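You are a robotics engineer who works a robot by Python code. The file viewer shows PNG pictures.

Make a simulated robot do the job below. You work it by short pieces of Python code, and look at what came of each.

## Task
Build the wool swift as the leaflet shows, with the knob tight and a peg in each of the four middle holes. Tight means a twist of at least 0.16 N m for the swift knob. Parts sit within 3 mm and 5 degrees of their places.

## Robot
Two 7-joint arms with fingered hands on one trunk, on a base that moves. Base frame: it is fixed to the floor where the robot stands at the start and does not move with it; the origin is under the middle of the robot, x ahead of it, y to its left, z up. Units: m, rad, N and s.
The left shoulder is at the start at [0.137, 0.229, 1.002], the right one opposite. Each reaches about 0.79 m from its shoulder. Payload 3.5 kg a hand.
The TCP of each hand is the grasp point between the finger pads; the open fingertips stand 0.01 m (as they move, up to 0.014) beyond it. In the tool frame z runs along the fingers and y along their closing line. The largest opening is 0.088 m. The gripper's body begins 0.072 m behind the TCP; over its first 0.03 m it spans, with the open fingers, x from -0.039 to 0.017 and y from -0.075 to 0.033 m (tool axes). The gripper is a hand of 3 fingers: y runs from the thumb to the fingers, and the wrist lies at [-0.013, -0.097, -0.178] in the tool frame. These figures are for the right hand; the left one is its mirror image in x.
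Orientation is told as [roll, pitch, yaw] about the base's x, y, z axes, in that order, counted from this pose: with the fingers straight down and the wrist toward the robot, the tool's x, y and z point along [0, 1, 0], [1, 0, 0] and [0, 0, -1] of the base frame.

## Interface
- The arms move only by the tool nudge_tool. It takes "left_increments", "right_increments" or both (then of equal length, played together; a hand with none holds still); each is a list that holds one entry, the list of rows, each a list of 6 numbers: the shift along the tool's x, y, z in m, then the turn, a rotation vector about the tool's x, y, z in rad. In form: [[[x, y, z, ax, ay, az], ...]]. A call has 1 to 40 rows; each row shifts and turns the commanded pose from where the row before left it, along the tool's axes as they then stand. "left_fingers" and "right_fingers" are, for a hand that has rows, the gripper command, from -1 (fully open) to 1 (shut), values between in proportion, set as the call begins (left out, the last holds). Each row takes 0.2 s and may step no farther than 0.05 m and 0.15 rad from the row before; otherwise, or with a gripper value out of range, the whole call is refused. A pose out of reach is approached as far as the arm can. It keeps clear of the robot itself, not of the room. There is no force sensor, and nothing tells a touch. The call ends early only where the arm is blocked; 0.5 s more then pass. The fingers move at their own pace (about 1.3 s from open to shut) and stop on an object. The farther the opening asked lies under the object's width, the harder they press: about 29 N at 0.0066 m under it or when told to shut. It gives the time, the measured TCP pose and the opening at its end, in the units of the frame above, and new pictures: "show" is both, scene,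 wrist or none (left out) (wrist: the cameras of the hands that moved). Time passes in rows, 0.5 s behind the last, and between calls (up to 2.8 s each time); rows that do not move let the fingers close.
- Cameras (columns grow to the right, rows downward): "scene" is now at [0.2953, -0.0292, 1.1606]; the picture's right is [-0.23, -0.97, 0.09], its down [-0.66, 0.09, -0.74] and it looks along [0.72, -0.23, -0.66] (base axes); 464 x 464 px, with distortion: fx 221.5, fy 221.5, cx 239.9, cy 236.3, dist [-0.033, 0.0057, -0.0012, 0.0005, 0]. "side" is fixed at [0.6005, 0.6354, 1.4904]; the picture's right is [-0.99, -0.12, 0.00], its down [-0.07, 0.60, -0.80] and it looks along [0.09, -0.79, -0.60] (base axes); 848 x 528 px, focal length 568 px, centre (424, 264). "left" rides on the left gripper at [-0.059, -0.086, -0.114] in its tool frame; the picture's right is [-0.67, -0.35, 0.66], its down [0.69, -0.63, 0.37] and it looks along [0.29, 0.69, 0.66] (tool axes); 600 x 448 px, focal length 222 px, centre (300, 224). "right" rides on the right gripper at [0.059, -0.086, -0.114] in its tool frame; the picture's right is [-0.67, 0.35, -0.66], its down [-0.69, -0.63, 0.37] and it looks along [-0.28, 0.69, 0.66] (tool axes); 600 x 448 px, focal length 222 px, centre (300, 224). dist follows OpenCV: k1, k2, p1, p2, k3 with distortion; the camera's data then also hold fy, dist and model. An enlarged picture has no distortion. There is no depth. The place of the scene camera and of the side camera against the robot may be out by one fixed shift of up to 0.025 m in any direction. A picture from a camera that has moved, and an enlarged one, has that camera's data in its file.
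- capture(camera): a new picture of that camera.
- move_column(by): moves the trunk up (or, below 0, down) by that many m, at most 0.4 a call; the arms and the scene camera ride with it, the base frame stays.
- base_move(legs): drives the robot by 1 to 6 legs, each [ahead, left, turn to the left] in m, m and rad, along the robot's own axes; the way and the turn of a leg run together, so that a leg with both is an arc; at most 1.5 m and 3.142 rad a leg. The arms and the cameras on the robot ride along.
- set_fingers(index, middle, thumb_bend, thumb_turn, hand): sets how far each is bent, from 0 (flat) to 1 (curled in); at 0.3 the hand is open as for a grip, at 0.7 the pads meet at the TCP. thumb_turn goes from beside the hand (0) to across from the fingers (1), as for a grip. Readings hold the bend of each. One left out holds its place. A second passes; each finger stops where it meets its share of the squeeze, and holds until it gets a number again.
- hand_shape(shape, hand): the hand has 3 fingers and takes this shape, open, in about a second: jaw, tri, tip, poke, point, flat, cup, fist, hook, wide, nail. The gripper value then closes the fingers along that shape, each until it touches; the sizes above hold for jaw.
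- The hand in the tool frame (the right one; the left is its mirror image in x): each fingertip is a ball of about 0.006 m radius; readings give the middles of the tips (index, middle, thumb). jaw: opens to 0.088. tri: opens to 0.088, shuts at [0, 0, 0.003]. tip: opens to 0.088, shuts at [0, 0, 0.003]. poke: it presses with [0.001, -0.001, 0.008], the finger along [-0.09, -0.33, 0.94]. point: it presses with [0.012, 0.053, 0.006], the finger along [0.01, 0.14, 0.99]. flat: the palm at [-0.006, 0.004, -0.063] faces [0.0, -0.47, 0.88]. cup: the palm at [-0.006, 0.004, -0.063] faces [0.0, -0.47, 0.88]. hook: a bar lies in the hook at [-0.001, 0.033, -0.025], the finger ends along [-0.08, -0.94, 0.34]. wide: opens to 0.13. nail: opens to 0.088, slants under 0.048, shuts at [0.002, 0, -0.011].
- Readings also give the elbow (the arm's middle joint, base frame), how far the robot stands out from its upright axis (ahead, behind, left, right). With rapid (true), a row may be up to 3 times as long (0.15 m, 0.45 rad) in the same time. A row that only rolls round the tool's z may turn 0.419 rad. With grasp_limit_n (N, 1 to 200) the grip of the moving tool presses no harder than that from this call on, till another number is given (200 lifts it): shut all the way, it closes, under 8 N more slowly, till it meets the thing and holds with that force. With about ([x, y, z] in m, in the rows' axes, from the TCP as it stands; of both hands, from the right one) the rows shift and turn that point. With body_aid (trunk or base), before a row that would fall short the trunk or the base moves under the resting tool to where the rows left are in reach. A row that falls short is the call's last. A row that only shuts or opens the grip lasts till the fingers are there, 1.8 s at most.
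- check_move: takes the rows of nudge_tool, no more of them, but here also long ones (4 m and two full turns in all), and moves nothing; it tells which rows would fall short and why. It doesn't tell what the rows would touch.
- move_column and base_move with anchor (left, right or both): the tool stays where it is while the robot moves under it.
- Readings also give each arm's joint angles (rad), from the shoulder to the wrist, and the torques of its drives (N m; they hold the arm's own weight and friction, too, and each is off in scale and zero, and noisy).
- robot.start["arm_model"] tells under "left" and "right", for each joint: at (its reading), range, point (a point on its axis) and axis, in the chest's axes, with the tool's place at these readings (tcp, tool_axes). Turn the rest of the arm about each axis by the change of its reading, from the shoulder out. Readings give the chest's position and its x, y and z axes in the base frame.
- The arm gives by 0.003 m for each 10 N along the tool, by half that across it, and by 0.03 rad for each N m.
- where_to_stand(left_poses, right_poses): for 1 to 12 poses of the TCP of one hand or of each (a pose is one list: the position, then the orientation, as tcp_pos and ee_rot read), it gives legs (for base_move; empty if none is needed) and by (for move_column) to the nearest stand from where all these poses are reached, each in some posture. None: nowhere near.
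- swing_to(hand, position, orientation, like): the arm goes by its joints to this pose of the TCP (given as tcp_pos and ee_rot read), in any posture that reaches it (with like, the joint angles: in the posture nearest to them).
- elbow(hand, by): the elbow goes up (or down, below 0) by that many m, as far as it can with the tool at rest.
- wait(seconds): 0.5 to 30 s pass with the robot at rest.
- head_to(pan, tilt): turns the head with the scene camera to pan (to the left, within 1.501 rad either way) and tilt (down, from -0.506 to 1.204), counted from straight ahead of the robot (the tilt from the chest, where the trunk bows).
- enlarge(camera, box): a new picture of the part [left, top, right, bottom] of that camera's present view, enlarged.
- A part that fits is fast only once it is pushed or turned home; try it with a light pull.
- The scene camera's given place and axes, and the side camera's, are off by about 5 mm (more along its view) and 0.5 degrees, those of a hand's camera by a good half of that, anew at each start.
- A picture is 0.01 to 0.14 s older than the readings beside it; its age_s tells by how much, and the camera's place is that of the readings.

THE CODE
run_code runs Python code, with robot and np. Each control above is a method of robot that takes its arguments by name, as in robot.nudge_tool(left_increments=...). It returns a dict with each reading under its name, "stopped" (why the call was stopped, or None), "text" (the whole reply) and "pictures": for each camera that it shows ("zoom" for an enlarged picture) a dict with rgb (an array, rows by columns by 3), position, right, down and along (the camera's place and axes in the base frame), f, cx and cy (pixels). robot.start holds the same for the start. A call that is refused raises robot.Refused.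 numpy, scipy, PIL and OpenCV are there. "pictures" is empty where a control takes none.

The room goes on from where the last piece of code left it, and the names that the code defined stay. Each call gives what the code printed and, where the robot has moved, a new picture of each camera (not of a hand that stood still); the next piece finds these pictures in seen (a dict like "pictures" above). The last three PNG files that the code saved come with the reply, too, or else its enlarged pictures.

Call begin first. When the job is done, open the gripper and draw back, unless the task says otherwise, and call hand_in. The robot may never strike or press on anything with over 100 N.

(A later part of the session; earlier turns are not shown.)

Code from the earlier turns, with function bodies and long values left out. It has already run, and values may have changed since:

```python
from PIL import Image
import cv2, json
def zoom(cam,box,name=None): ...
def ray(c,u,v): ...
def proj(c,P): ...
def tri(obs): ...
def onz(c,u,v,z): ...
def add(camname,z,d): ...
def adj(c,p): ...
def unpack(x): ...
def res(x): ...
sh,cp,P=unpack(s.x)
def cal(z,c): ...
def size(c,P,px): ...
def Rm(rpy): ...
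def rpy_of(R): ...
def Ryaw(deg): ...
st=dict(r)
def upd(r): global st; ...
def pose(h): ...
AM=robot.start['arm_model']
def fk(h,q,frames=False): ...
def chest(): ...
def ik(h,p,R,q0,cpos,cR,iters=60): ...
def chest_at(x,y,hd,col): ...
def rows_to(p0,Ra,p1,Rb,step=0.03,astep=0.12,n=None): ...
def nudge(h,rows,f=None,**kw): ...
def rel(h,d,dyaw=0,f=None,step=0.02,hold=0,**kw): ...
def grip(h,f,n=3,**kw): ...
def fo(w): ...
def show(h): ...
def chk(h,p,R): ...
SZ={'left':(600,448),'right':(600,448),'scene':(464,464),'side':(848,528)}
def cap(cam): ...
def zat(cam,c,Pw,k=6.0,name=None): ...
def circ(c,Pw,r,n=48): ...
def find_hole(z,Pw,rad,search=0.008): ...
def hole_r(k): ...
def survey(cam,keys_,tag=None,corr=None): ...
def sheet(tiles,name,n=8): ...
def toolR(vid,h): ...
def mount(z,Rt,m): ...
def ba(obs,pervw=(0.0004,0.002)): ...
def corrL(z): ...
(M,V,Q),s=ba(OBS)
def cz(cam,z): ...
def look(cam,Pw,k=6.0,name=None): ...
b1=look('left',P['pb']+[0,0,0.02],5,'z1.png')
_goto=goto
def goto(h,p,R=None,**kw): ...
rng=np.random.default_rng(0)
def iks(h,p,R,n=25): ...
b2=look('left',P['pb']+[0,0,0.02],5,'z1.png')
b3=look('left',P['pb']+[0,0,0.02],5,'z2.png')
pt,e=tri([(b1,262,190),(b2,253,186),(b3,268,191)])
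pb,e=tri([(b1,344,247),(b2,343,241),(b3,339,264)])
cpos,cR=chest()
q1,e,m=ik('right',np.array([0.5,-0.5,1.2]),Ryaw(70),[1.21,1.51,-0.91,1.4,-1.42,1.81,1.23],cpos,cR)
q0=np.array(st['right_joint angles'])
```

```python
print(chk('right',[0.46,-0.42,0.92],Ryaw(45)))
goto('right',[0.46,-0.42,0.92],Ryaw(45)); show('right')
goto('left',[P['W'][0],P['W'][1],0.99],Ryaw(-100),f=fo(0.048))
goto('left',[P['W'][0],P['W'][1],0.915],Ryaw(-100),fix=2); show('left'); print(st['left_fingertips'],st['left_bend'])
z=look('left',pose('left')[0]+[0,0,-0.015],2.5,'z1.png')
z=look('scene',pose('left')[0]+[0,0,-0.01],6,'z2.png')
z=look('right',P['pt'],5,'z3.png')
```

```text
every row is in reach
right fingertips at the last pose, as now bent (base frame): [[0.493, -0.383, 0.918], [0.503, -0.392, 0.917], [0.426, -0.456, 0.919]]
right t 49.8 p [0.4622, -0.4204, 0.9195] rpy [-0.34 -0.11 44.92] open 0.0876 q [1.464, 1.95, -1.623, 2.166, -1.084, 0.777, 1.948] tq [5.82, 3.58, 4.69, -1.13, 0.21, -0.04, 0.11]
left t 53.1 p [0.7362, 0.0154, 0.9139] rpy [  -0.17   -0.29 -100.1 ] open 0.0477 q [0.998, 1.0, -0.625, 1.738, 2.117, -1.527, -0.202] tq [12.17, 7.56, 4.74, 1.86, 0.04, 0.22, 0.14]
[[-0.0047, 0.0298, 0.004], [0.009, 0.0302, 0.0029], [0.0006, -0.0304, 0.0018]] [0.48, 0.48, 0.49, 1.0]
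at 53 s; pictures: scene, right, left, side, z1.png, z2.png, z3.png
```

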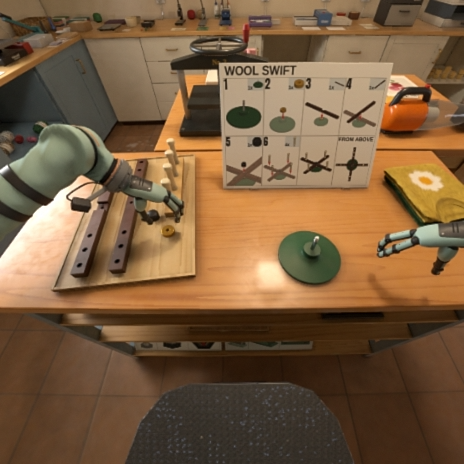

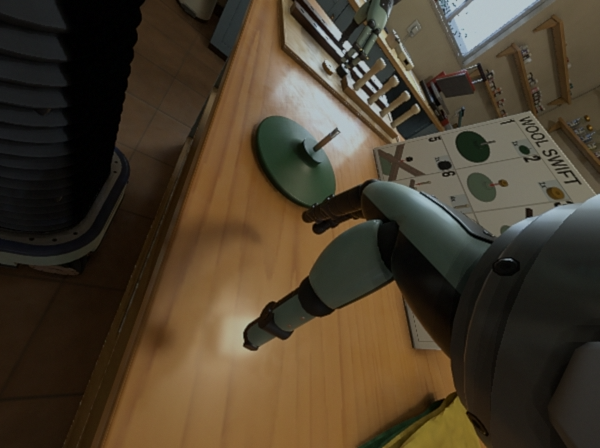

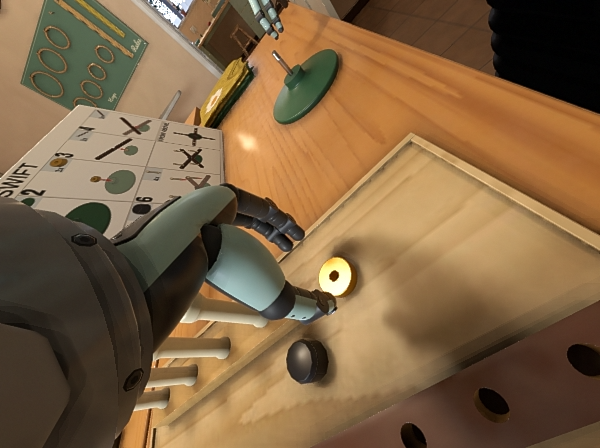

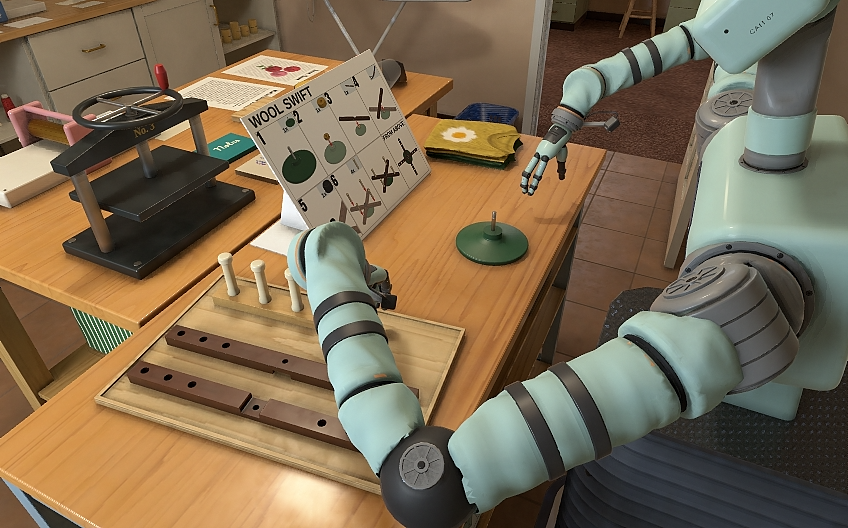

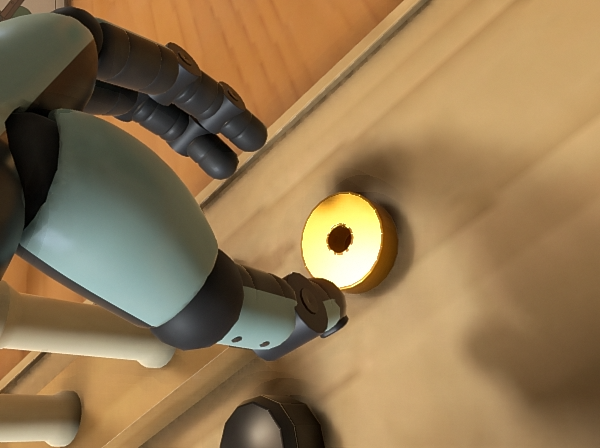

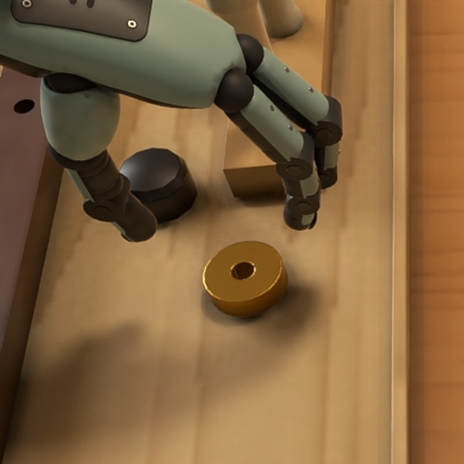

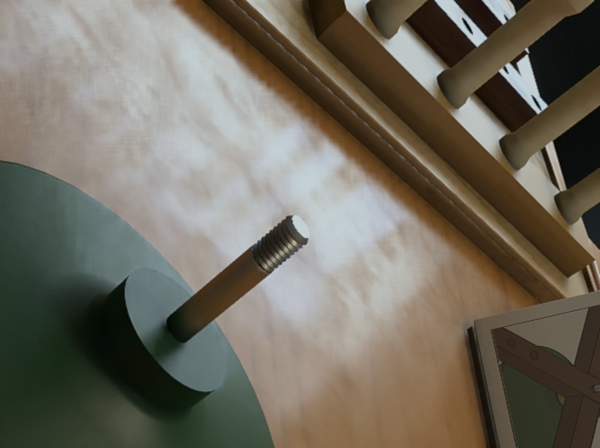

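```python
def tips(h):
    p,R=pose(h); return p+np.array(st[h+'_fingertips'])@R.T
def overlay(z,name,circles=(),pts=(),segs=(),balls=()):
    im=z['rgb'].copy(); S_=4
    def I(uv): return tuple(int(round((a-0.5)*2**S_)) for a in uv)
    for c_,r_ in circles:
        q=circ(z,np.array(c_),r_,36)
        for a in q: cv2.circle(im,I(a),12,(0,255,0),-1,cv2.LINE_AA,S_)
    for p_ in pts: cv2.drawMarker(im,tuple(int(a) for a in proj(z,p_)),(255,0,0),0,10)
    for a,b in segs: cv2.line(im,I(proj(z,a)),I(proj(z,b)),(0,255,255),1,cv2.LINE_AA,S_)
    for b in balls: cv2.circle(im,I(proj(z,b)),int(16*0.006*z['f']/((b-z['position'])@z['along'])),(255,0,255),1,cv2.LINE_AA,S_)
    if name: Image.fromarray(im).save(name)
    return im
R=Ryaw(-100)
goto('left',P['W']*[1,1,0]+[0,0,0.889]-R[:,0]*0.0015,R,fix=1,step=0.01); show('left')
z=look('left',P['W'],3.5); overlay(z,'z1.png',circles=[(P['W'],0.016),(P['W']-[0,0,0.01],0.016)],balls=tips('left'))
z=look('scene',P['W'],6,'z2.png')
```

```text
left t 54.6 p [0.7354, 0.0148, 0.8906] rpy [   0.06   -0.06 -100.04] open 0.0477 q [0.951, 0.977, -0.632, 1.733, 2.061, -1.494, -0.241] tq [11.83, 7.43, 4.63, 2.07, 0.15, 0.09, 0.06]
at 55 s; pictures: scene, left, side, z1.png, z2.png
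```

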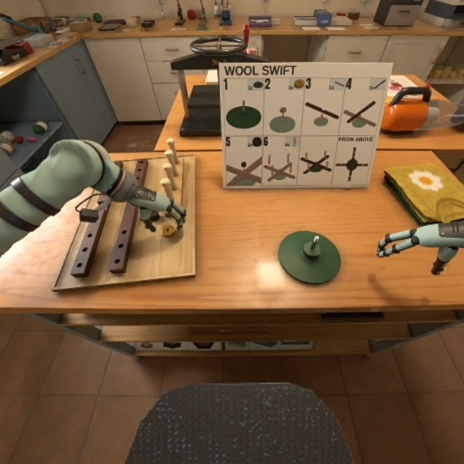

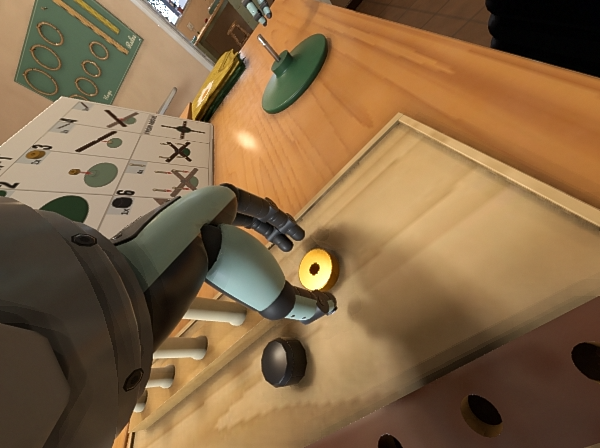

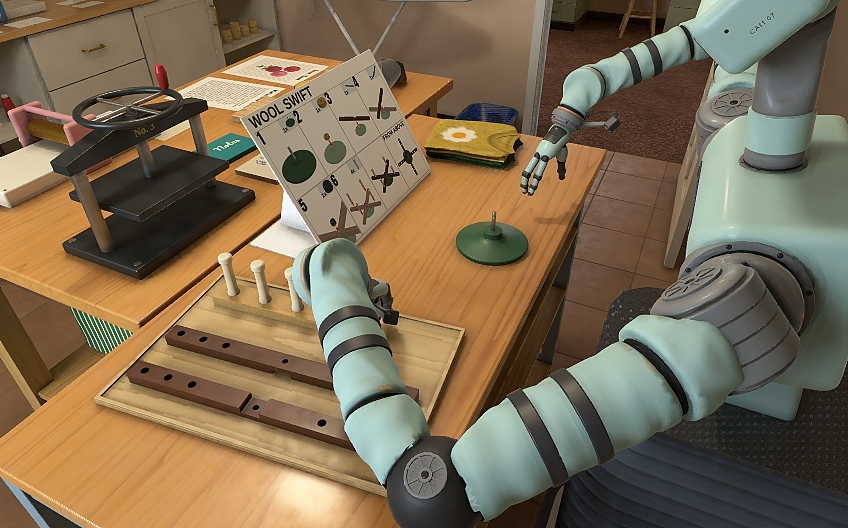

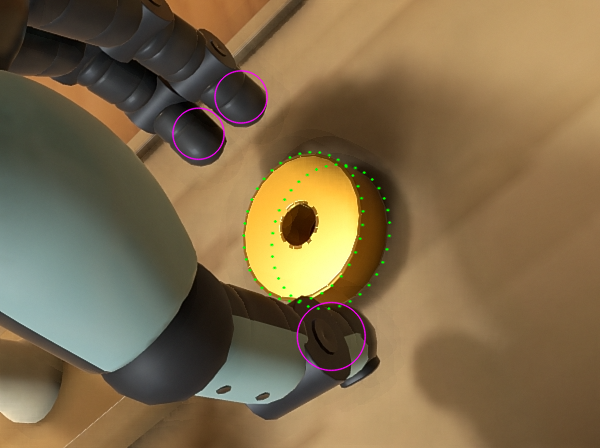

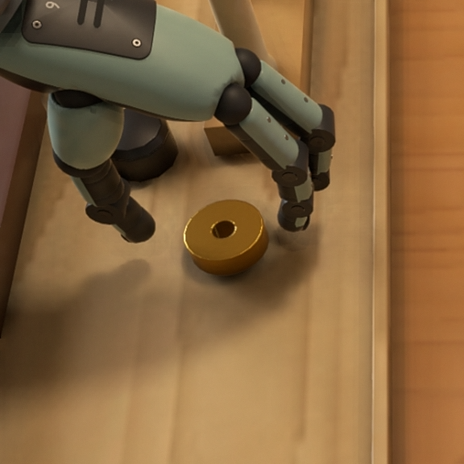

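```python
p,_=pose('left')
rel('left',[0,0,0.8775-p[2]],step=0.004,hold=1); show('left')
grip('left',1,n=2,grasp_limit_n=12); show('left'); print(st['left_fingertips'])
z=look('scene',P['W'],6,'z2.png')
rel('left',[0,0,0.03],step=0.008,hold=1); show('left'); print(st['left_fingertips'])
z=look('left',pose('left')[0],3.5); overlay(z,'z1.png',balls=tips('left'))
z=look('scene',pose('left')[0],6,'z3.png')
```

```text
left t 55.6 p [0.735, 0.0146, 0.8768] rpy [  0.17  -0.17 -99.98] open 0.0478 q [0.93, 0.963, -0.635, 1.724, 2.035, -1.477, -0.264] tq [10.01, 6.22, 3.45, 1.68, -0.06, 0.01, 0.05]
left t 56.5 p [0.7344, 0.0137, 0.8774] rpy [  0.17  -0.17 -99.98] open 0.0341 q [0.93, 0.962, -0.635, 1.724, 2.037, -1.477, -0.262] tq [10.13, 7.04, 3.22, 1.08, -0.26, -0.28, -0.03]
[[-0.0047, 0.0258, 0.0039], [0.0089, 0.021, 0.0039], [-0.0002, -0.0239, 0.0031]]
left t 58.0 p [0.7346, 0.0143, 0.9082] rpy [   0.17   -0.11 -100.04] open 0.0013 q [0.984, 0.997, -0.634, 1.747, 2.093, -1.51, -0.209] tq [12.1, 6.81, 4.3, 1.65, 0.07, 0.17, 0.08]
[[-0.0049, 0.0064, 0.0037], [0.0093, 0.0057, 0.0033], [-0.0006, -0.0094, 0.0026]]
at 58 s; pictures: scene, left, side, z2.png, z1.png, z3.png
```

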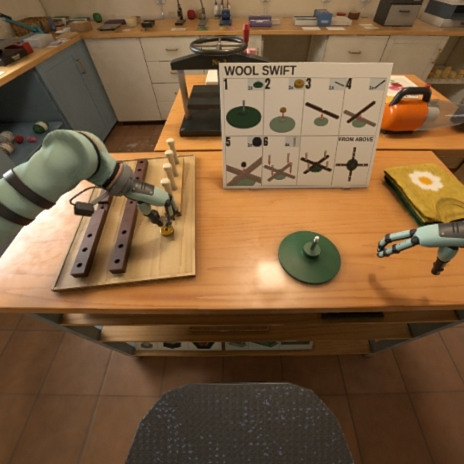

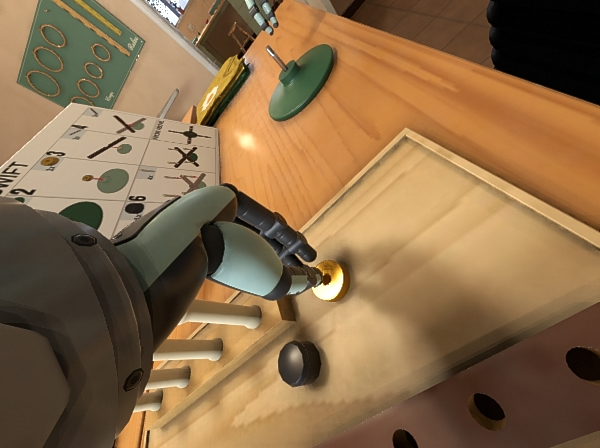

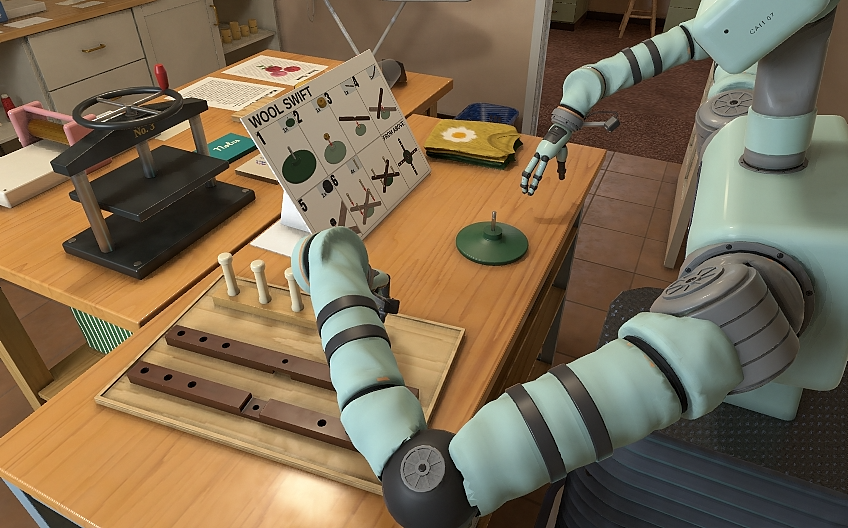

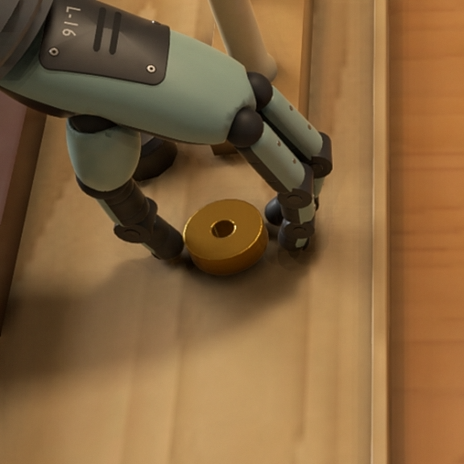

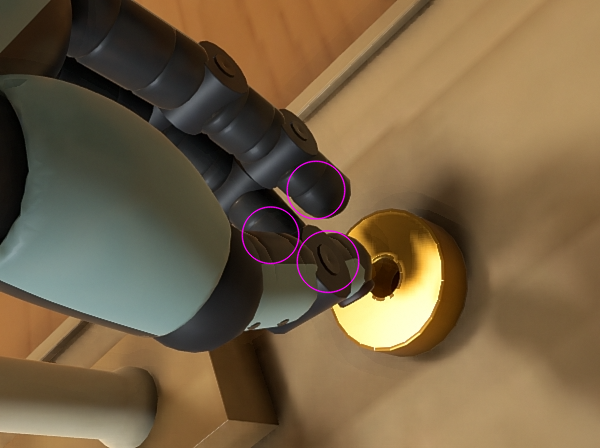

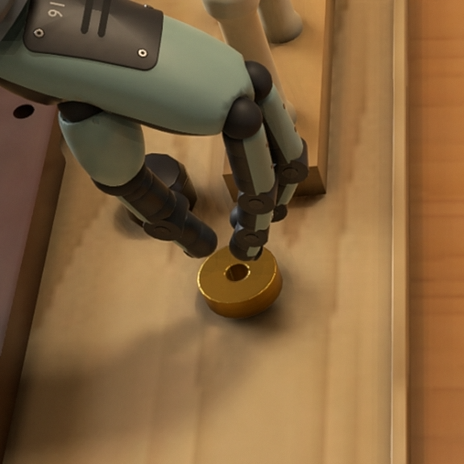

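```python
grip('left',fo(0.044),n=3)
z=look('left',P['W'],6); b=find_hole(z,P['W'],0.0046); 
if b is not None:
    w=onz(z,*b[1],P['W'][2]); print(w,P['W'])
else: w=P['W']
goto('left',w*[1,1,0]+[0,0,0.889]-R[:,0]*0.0015,R,step=0.01); show('left')
p,_=pose('left')
rel('left',[0,0,0.8797-p[2]],step=0.003,hold=2); show('left'); print(st['left_fingertips'])
grip('left',1,n=6,grasp_limit_n=12); show('left'); print(st['left_fingertips'])
z=look('scene',P['W'],6,'z2.png')
z=look('left',pose('left')[0],3.5); overlay(z,'z1.png',balls=tips('left'))
```

```text
[0.7387 0.0167 0.8771] [0.737  0.0148 0.8771]
left t 60.4 p [0.7374, 0.0183, 0.8879] rpy [   0.17   -0.17 -100.04] open 0.0431 q [0.946, 0.983, -0.634, 1.726, 2.065, -1.489, -0.257] tq [12.51, 7.57, 4.76, 2.03, 0.05, 0.18, 0.1]
left t 61.5 p [0.7378, 0.0175, 0.8791] rpy [   0.17   -0.11 -100.04] open 0.0431 q [0.935, 0.97, -0.637, 1.716, 2.047, -1.48, -0.271] tq [12.31, 7.89, 4.51, 2.31, 0.09, 0.19, 0.07]
[[-0.0048, 0.0278, 0.0035], [0.0087, 0.0276, 0.0047], [-0.0003, -0.0289, 0.003]]
left t 63.6 p [0.7379, 0.0175, 0.879] rpy [   0.17   -0.11 -100.04] open 0.0235 q [0.934, 0.97, -0.637, 1.717, 2.047, -1.48, -0.272] tq [12.86, 7.27, 4.79, 2.39, 0.14, 0.24, 0.07]
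[[-0.005, 0.0173, 0.003], [0.0085, 0.0165, 0.0034], [-0.0011, -0.0192, 0.0016]]
at 64 s; pictures: scene, left, side, z2.png, z1.png
```

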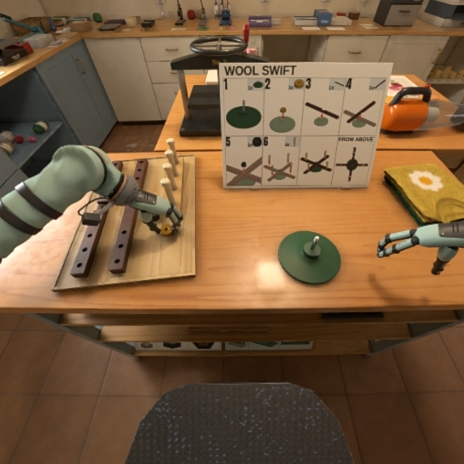

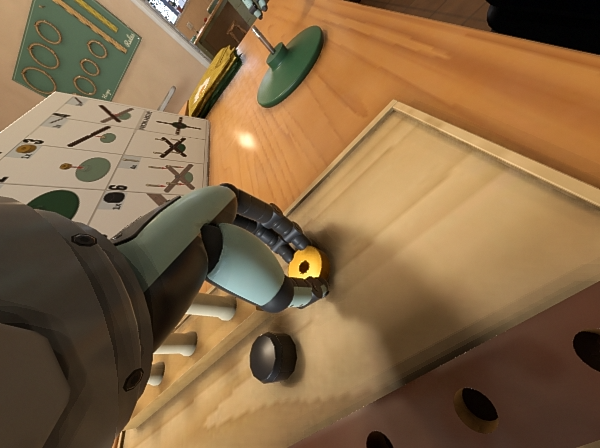

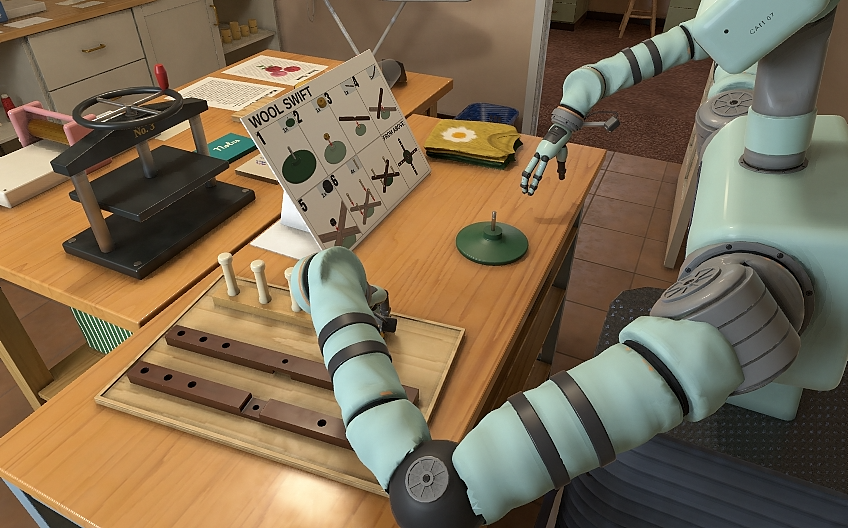

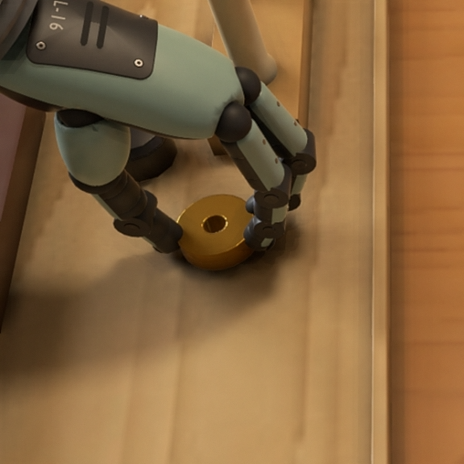

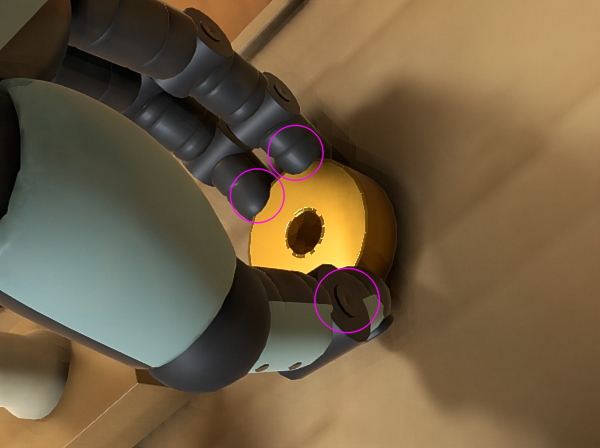

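```python
rel('left',[0,0,0.02],step=0.005,hold=1); show('left'); print(st['left_fingertips'])
z=look('left',pose('left')[0],3.5); overlay(z,'z1.png',balls=tips('left'))
z=look('scene',pose('left')[0],6,'z2.png')
z=look('right',pose('left')[0],6,'z3.png')
```

```text
left t 65.1 p [0.7386, 0.0179, 0.9001] rpy [   0.17   -0.11 -100.04] open 0.0233 q [0.97, 0.997, -0.634, 1.733, 2.089, -1.504, -0.237] tq [12.15, 7.44, 4.7, 1.86, 0.19, 0.17, 0.09]
[[-0.0048, 0.0161, 0.0036], [0.0085, 0.0165, 0.0034], [-0.0011, -0.0192, 0.0016]]
at 65 s; pictures: scene, left, side, z1.png, z2.png, z3.png
```

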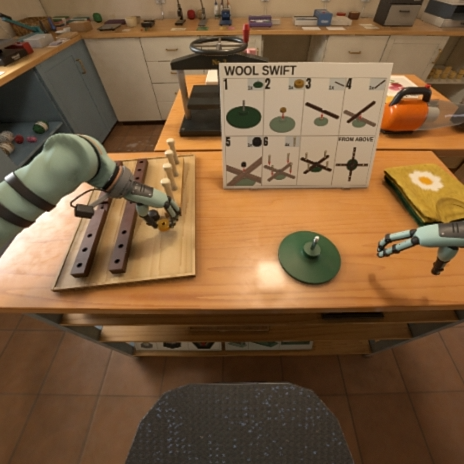

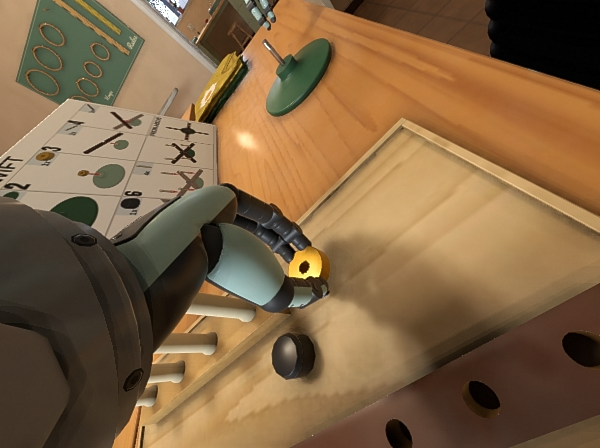

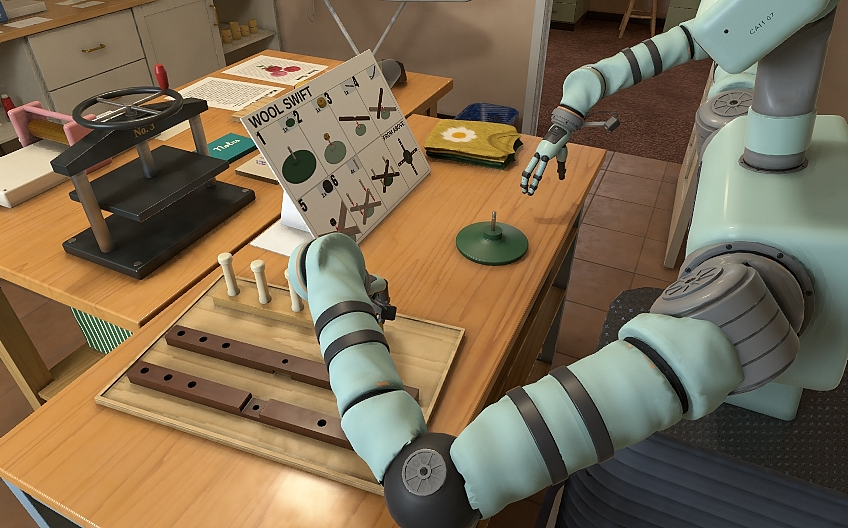

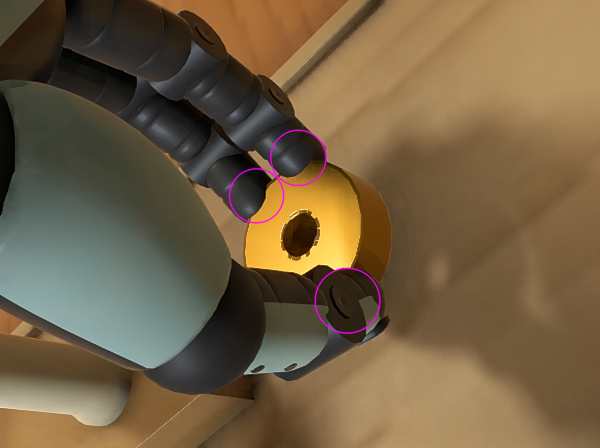

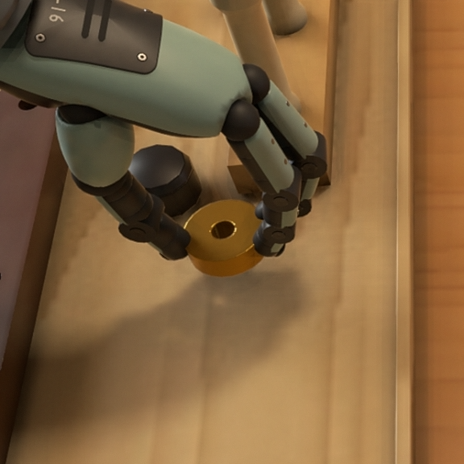

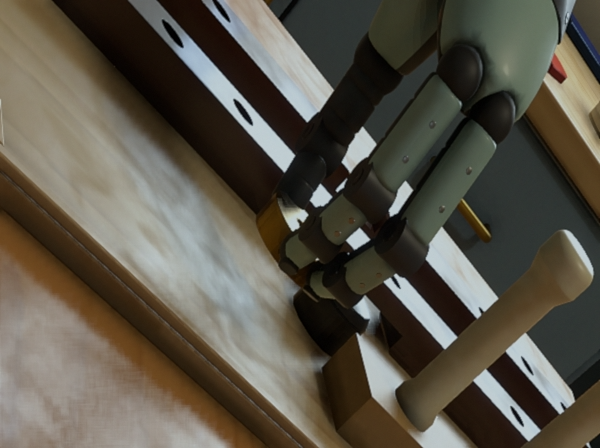

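```python
def upright(z,Pw,f=None,size=(600,600)):
    a=np.array(Pw)-z['position']; a/=np.linalg.norm(a); r_=np.cross(a,[0,0,1.]); r_/=np.linalg.norm(r_); d=np.cross(a,r_)
    f=f or z['f']
    v=dict(position=z['position'],right=r_,down=d,along=a,f=f,cx=size[0]/2,cy=size[1]/2)
    Kz=np.array([[z['f'],0,z['cx']-0.5],[0,z['f'],z['cy']-0.5],[0,0,1]]); Kv=np.array([[f,0,v['cx']-0.5],[0,f,v['cy']-0.5],[0,0,1]])
    H=Kz@np.array([z['right'],z['down'],z['along']])@np.array([r_,d,a]).T@np.linalg.inv(Kv)
    v['rgb']=cv2.warpPerspective(z['rgb'],H,size,flags=cv2.INTER_CUBIC|cv2.WARP_INVERSE_MAP)
    return v
def up(cam,Pw,span=0.07,name=None,size=(700,700),gain=1.0):
    c=cz(cam,cap(cam)); D=np.linalg.norm(np.array(Pw)-c['position']); dep=(np.array(Pw)-c['position'])@c['along']
    k=min(6.0,SZ[cam][1]/(span*c['f']/dep*(D/dep)*1.05))
    z=cz(cam,zat(cam,c,Pw,max(k,1.0))); v=upright(z,Pw,size[0]*D/span,size)
    if gain!=1.0: v['rgb']=(255*(v['rgb']/255.)**(1/gain)).astype(np.uint8)
    if name: Image.fromarray(v['rgb']).save(name)
    return v
p,_=pose('left')
goto('left',[p[0]-0.02,p[1]-0.02,0.98],R,step=0.02)
goto('left',[P['pt'][0],P['pt'][1],0.98],R,step=0.025)
goto('left',P['pt']+[0,0,0.022]-R[:,0]*0.001,R,step=0.01); upd(robot.wait(seconds=0.5)); show('left')
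vl=up('left',P['pt']+[0,0,0.008],0.07,'z1.png'); vr=up('right',P['pt']+[0,0,0.008],0.07,'z2.png',gain=1.4); vs=up('scene',P['pt']+[0,0,0.008],0.08,'z3.png')
```

```text
left t 71.1 p [0.5647, -0.2759, 0.956] rpy [  0.34  -0.17 -99.92] open 0.0236 q [1.508, 0.293, -1.0, 1.571, 1.672, -1.401, 0.475] tq [14.33, 3.12, 5.02, 1.39, -0.08, 0.18, 0.11]
at 71 s; pictures: scene, left, side, z1.png, z2.png, z3.png
```

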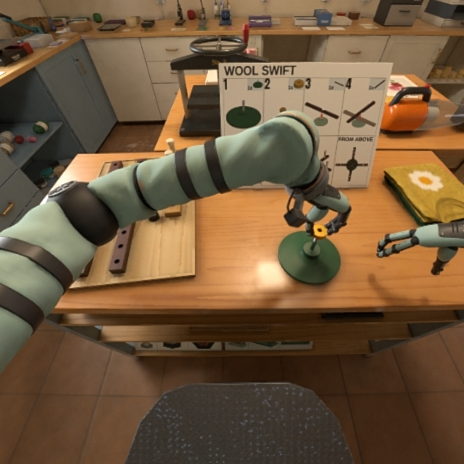

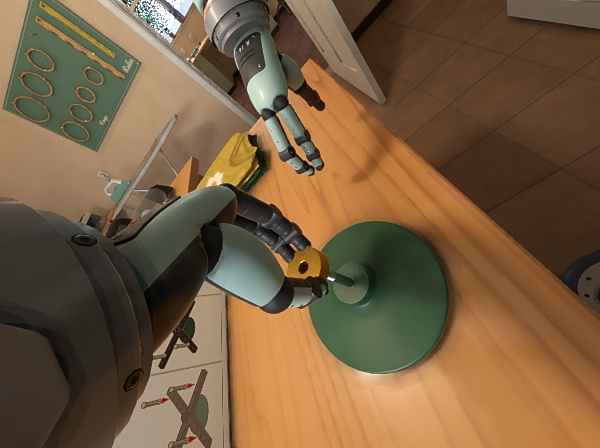

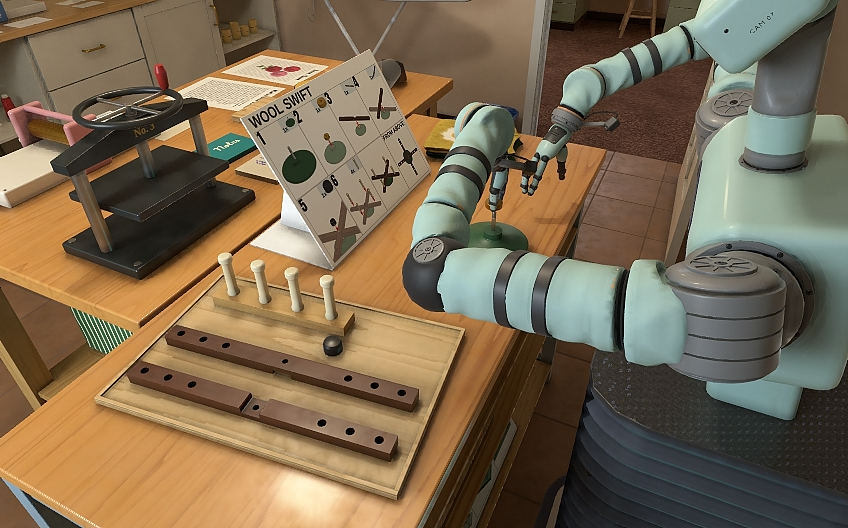

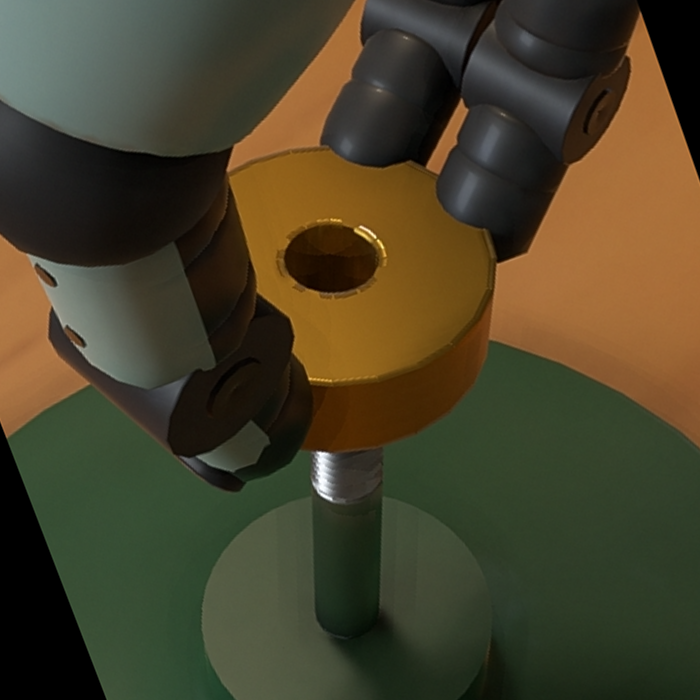

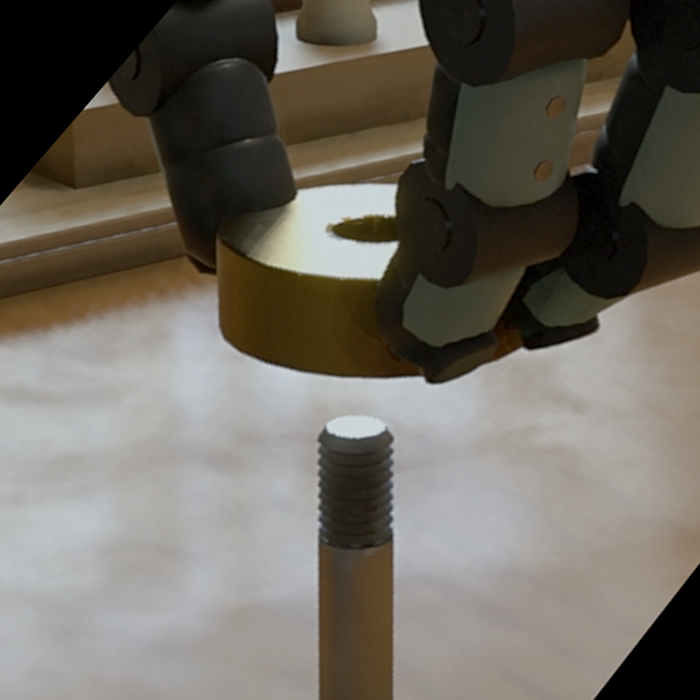

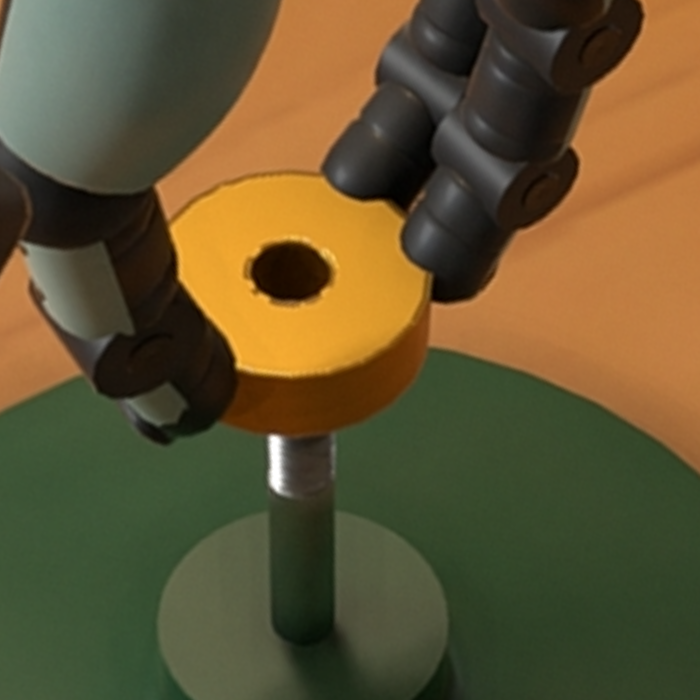

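```python
def solve_off(lst):
    A=np.array([v['right'][:2] for v,_ in lst]); b=np.array([o for _,o in lst])/1000.
    d=np.linalg.lstsq(A,b,rcond=None)[0]; print('offset mm',d*1000,'res',(A@d-b)*1000); return np.r_[d,0]
d=solve_off([(vl,-1.5),(vr,2.0),(vs,-1.25)])
rel('left',-d+[0,0,-0.007],step=0.004,hold=2); show('left')
vl=up('left',P['pt']+[0,0,0.002],0.07,'z1.png'); vr=up('right',P['pt']+[0,0,0.002],0.07,'z2.png',gain=1.4); vs=up('scene',P['pt']+[0,0,0.002],0.07,'z3.png')
```

```text
offset mm [ 2.1564 -0.7987] res [-0.1144 -0.0295  0.1113]
left t 72.0 p [0.5625, -0.2752, 0.9487] rpy [  0.34  -0.06 -99.92] open 0.0236 q [1.492, 0.293, -1.009, 1.583, 1.653, -1.393, 0.478] tq [14.51, 2.95, 4.9, 1.44, -0.07, 0.16, 0.09]
at 72 s; pictures: scene, left, side, z1.png, z2.png, z3.png
```

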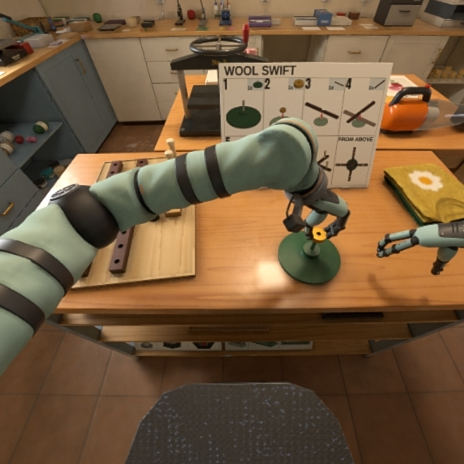

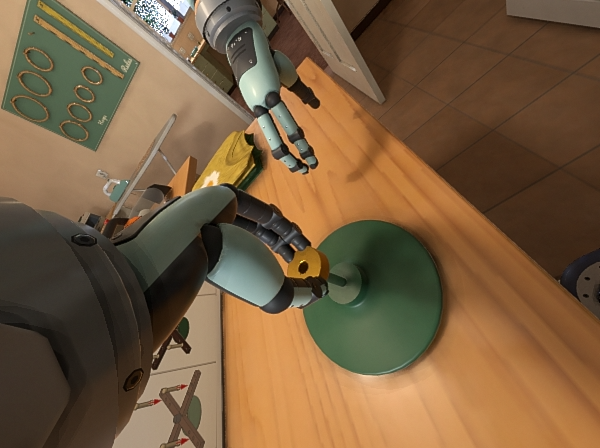

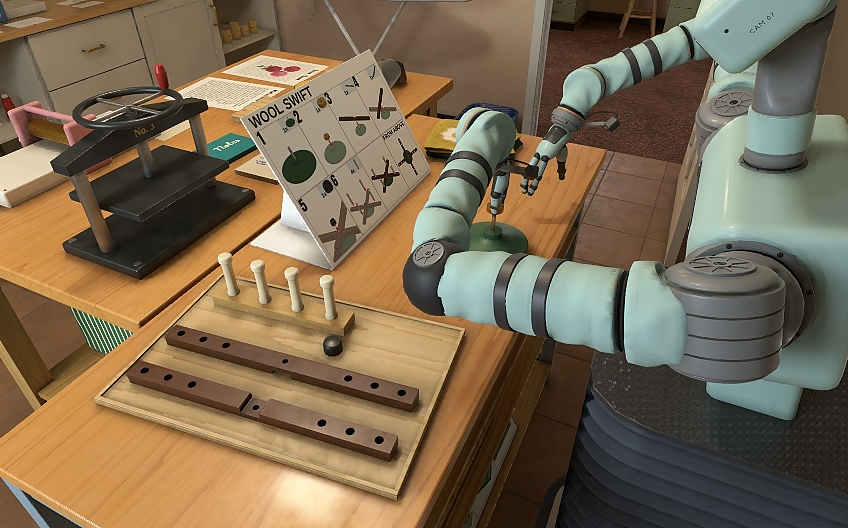

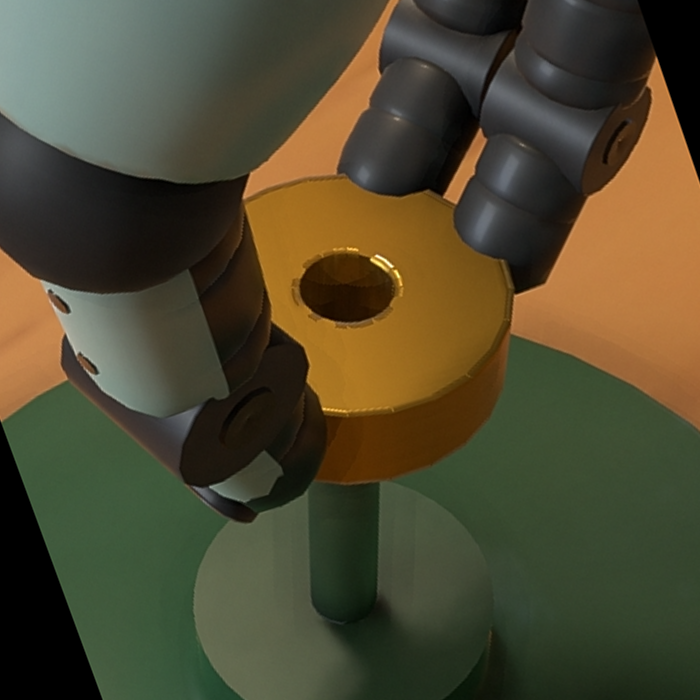

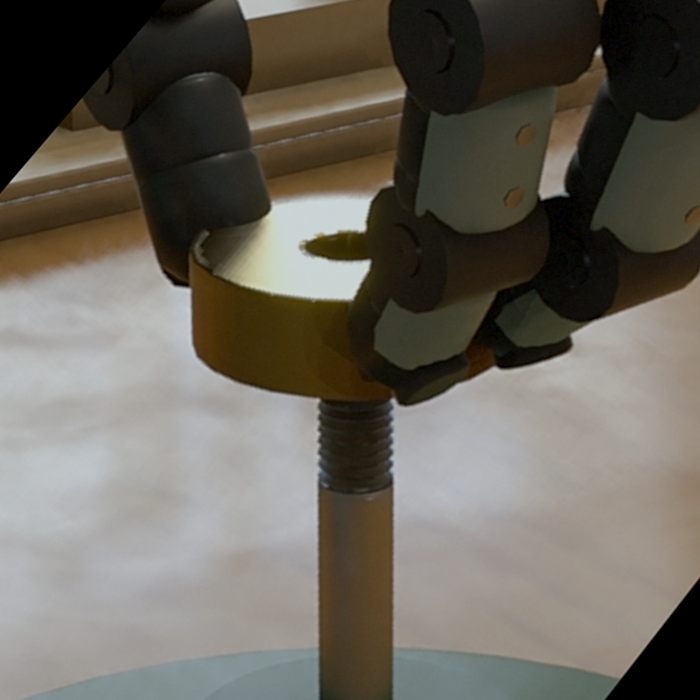

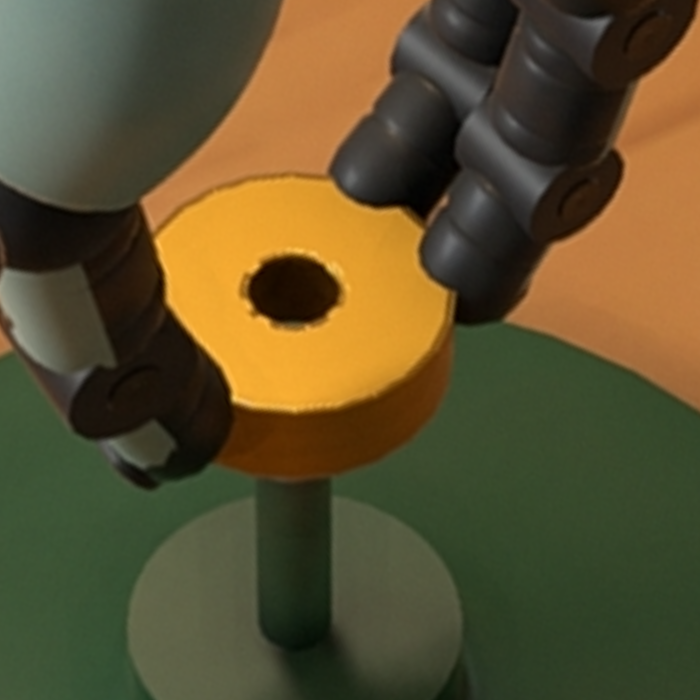

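```python
d=solve_off([(vl,0.4),(vr,-0.6),(vs,0.1)])
rel('left',-d,hold=1)
rel('left',[0,0,-0.013],step=0.002,hold=1); show('left'); print(st['left_fingertips'])
vl=up('left',P['pt']+[0,0,-0.005],0.07,'z1.png'); vr=up('right',P['pt']+[0,0,-0.005],0.07,'z2.png',gain=1.4)
```

```text
offset mm [-0.5352  0.3645] res [-0.0777 -0.0189  0.0758]
left t 74.3 p [0.5624, -0.2756, 0.9349] rpy [  0.34  -0.06 -99.92] open 0.0236 q [1.466, 0.284, -1.021, 1.576, 1.625, -1.374, 0.461] tq [13.88, 3.32, 4.83, 1.88, -0.1, 0.18, 0.14]
[[-0.0048, 0.0161, 0.0036], [0.0085, 0.0165, 0.0034], [-0.0007, -0.0192, 0.0019]]
at 74 s; pictures: scene, left, side, z1.png, z2.png
```

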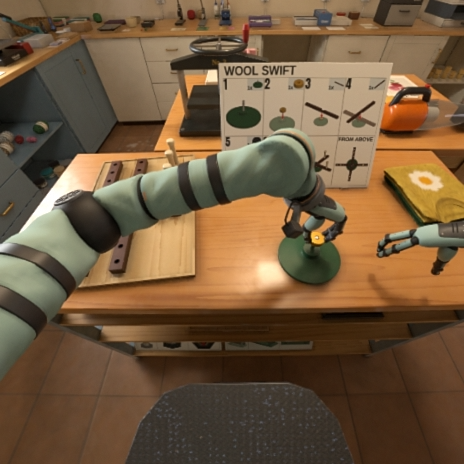

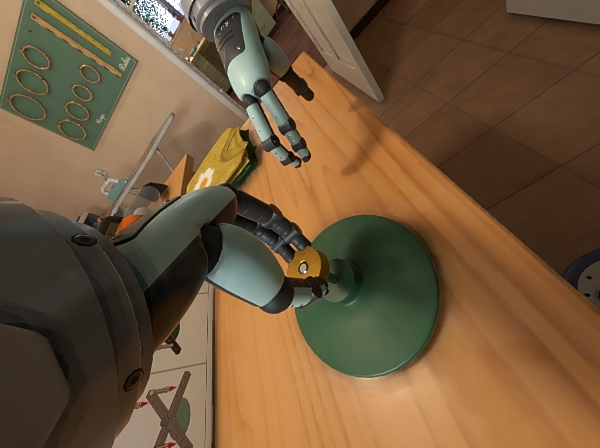

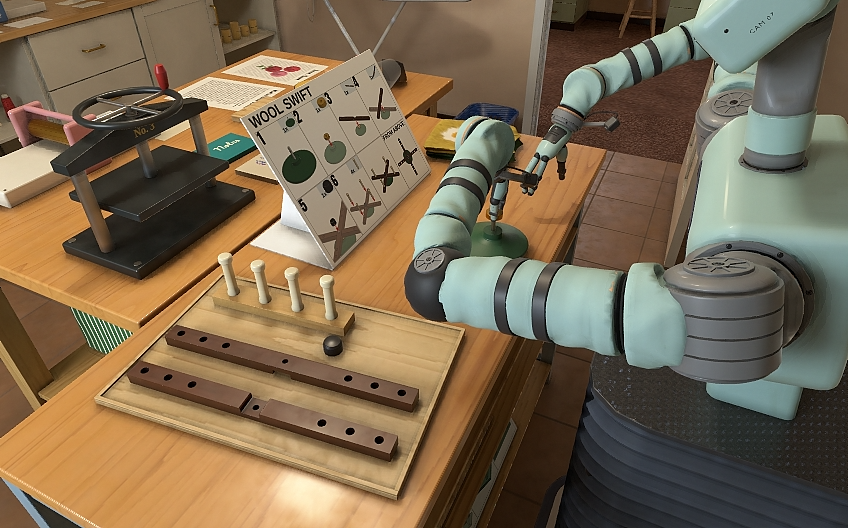

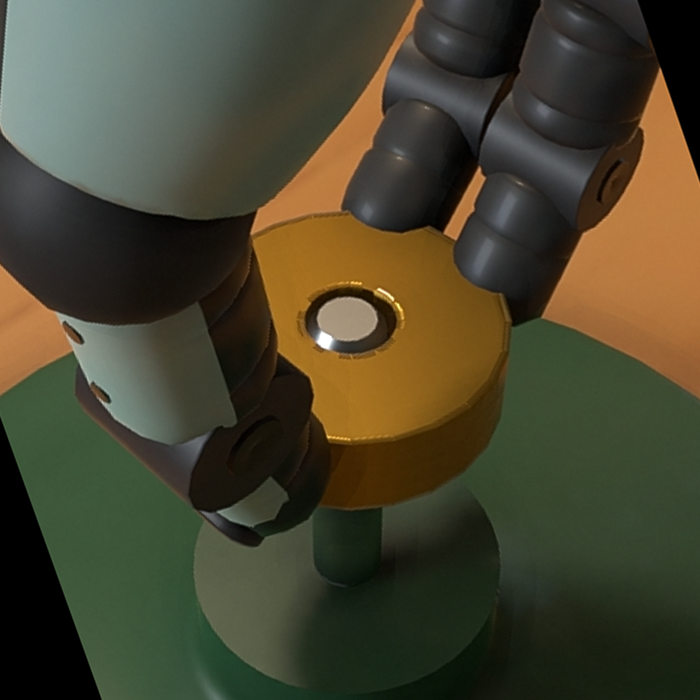

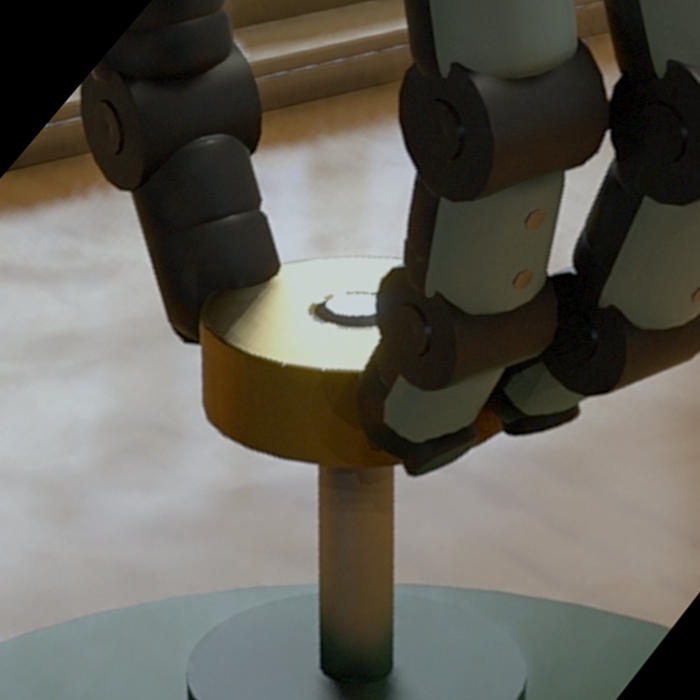

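```python
rel('left',[0,0,-0.031],step=0.003,hold=1); show('left')
vr=up('right',P['pb']+[0,0,0.015],0.07,'z1.png',gain=1.4)
grip('left',fo(0.05),n=3)
rel('left',[0,0,0.07],step=0.01,hold=1); show('left')
vl=up('left',P['pb']+[0,0,0.015],0.07,'z2.png'); vr=up('right',P['pb']+[0,0,0.015],0.07,'z3.png',gain=1.4)
```

```text
left t 76.7 p [0.5623, -0.2762, 0.9039] rpy [  0.34  -0.17 -99.92] open 0.0236 q [1.4, 0.264, -1.035, 1.566, 1.555, -1.347, 0.428] tq [13.84, 2.31, 4.41, 2.34, -0.08, 0.15, 0.12]
left t 80.3 p [0.5629, -0.2747, 0.974] rpy [  0.34  -0.17 -99.92] open 0.0486 q [1.543, 0.3, -0.977, 1.58, 1.712, -1.436, 0.503] tq [14.29, 3.65, 4.6, 1.08, -0.06, 0.16, 0.01]
at 80 s; pictures: scene, left, side, z1.png, z2.png, z3.png
```

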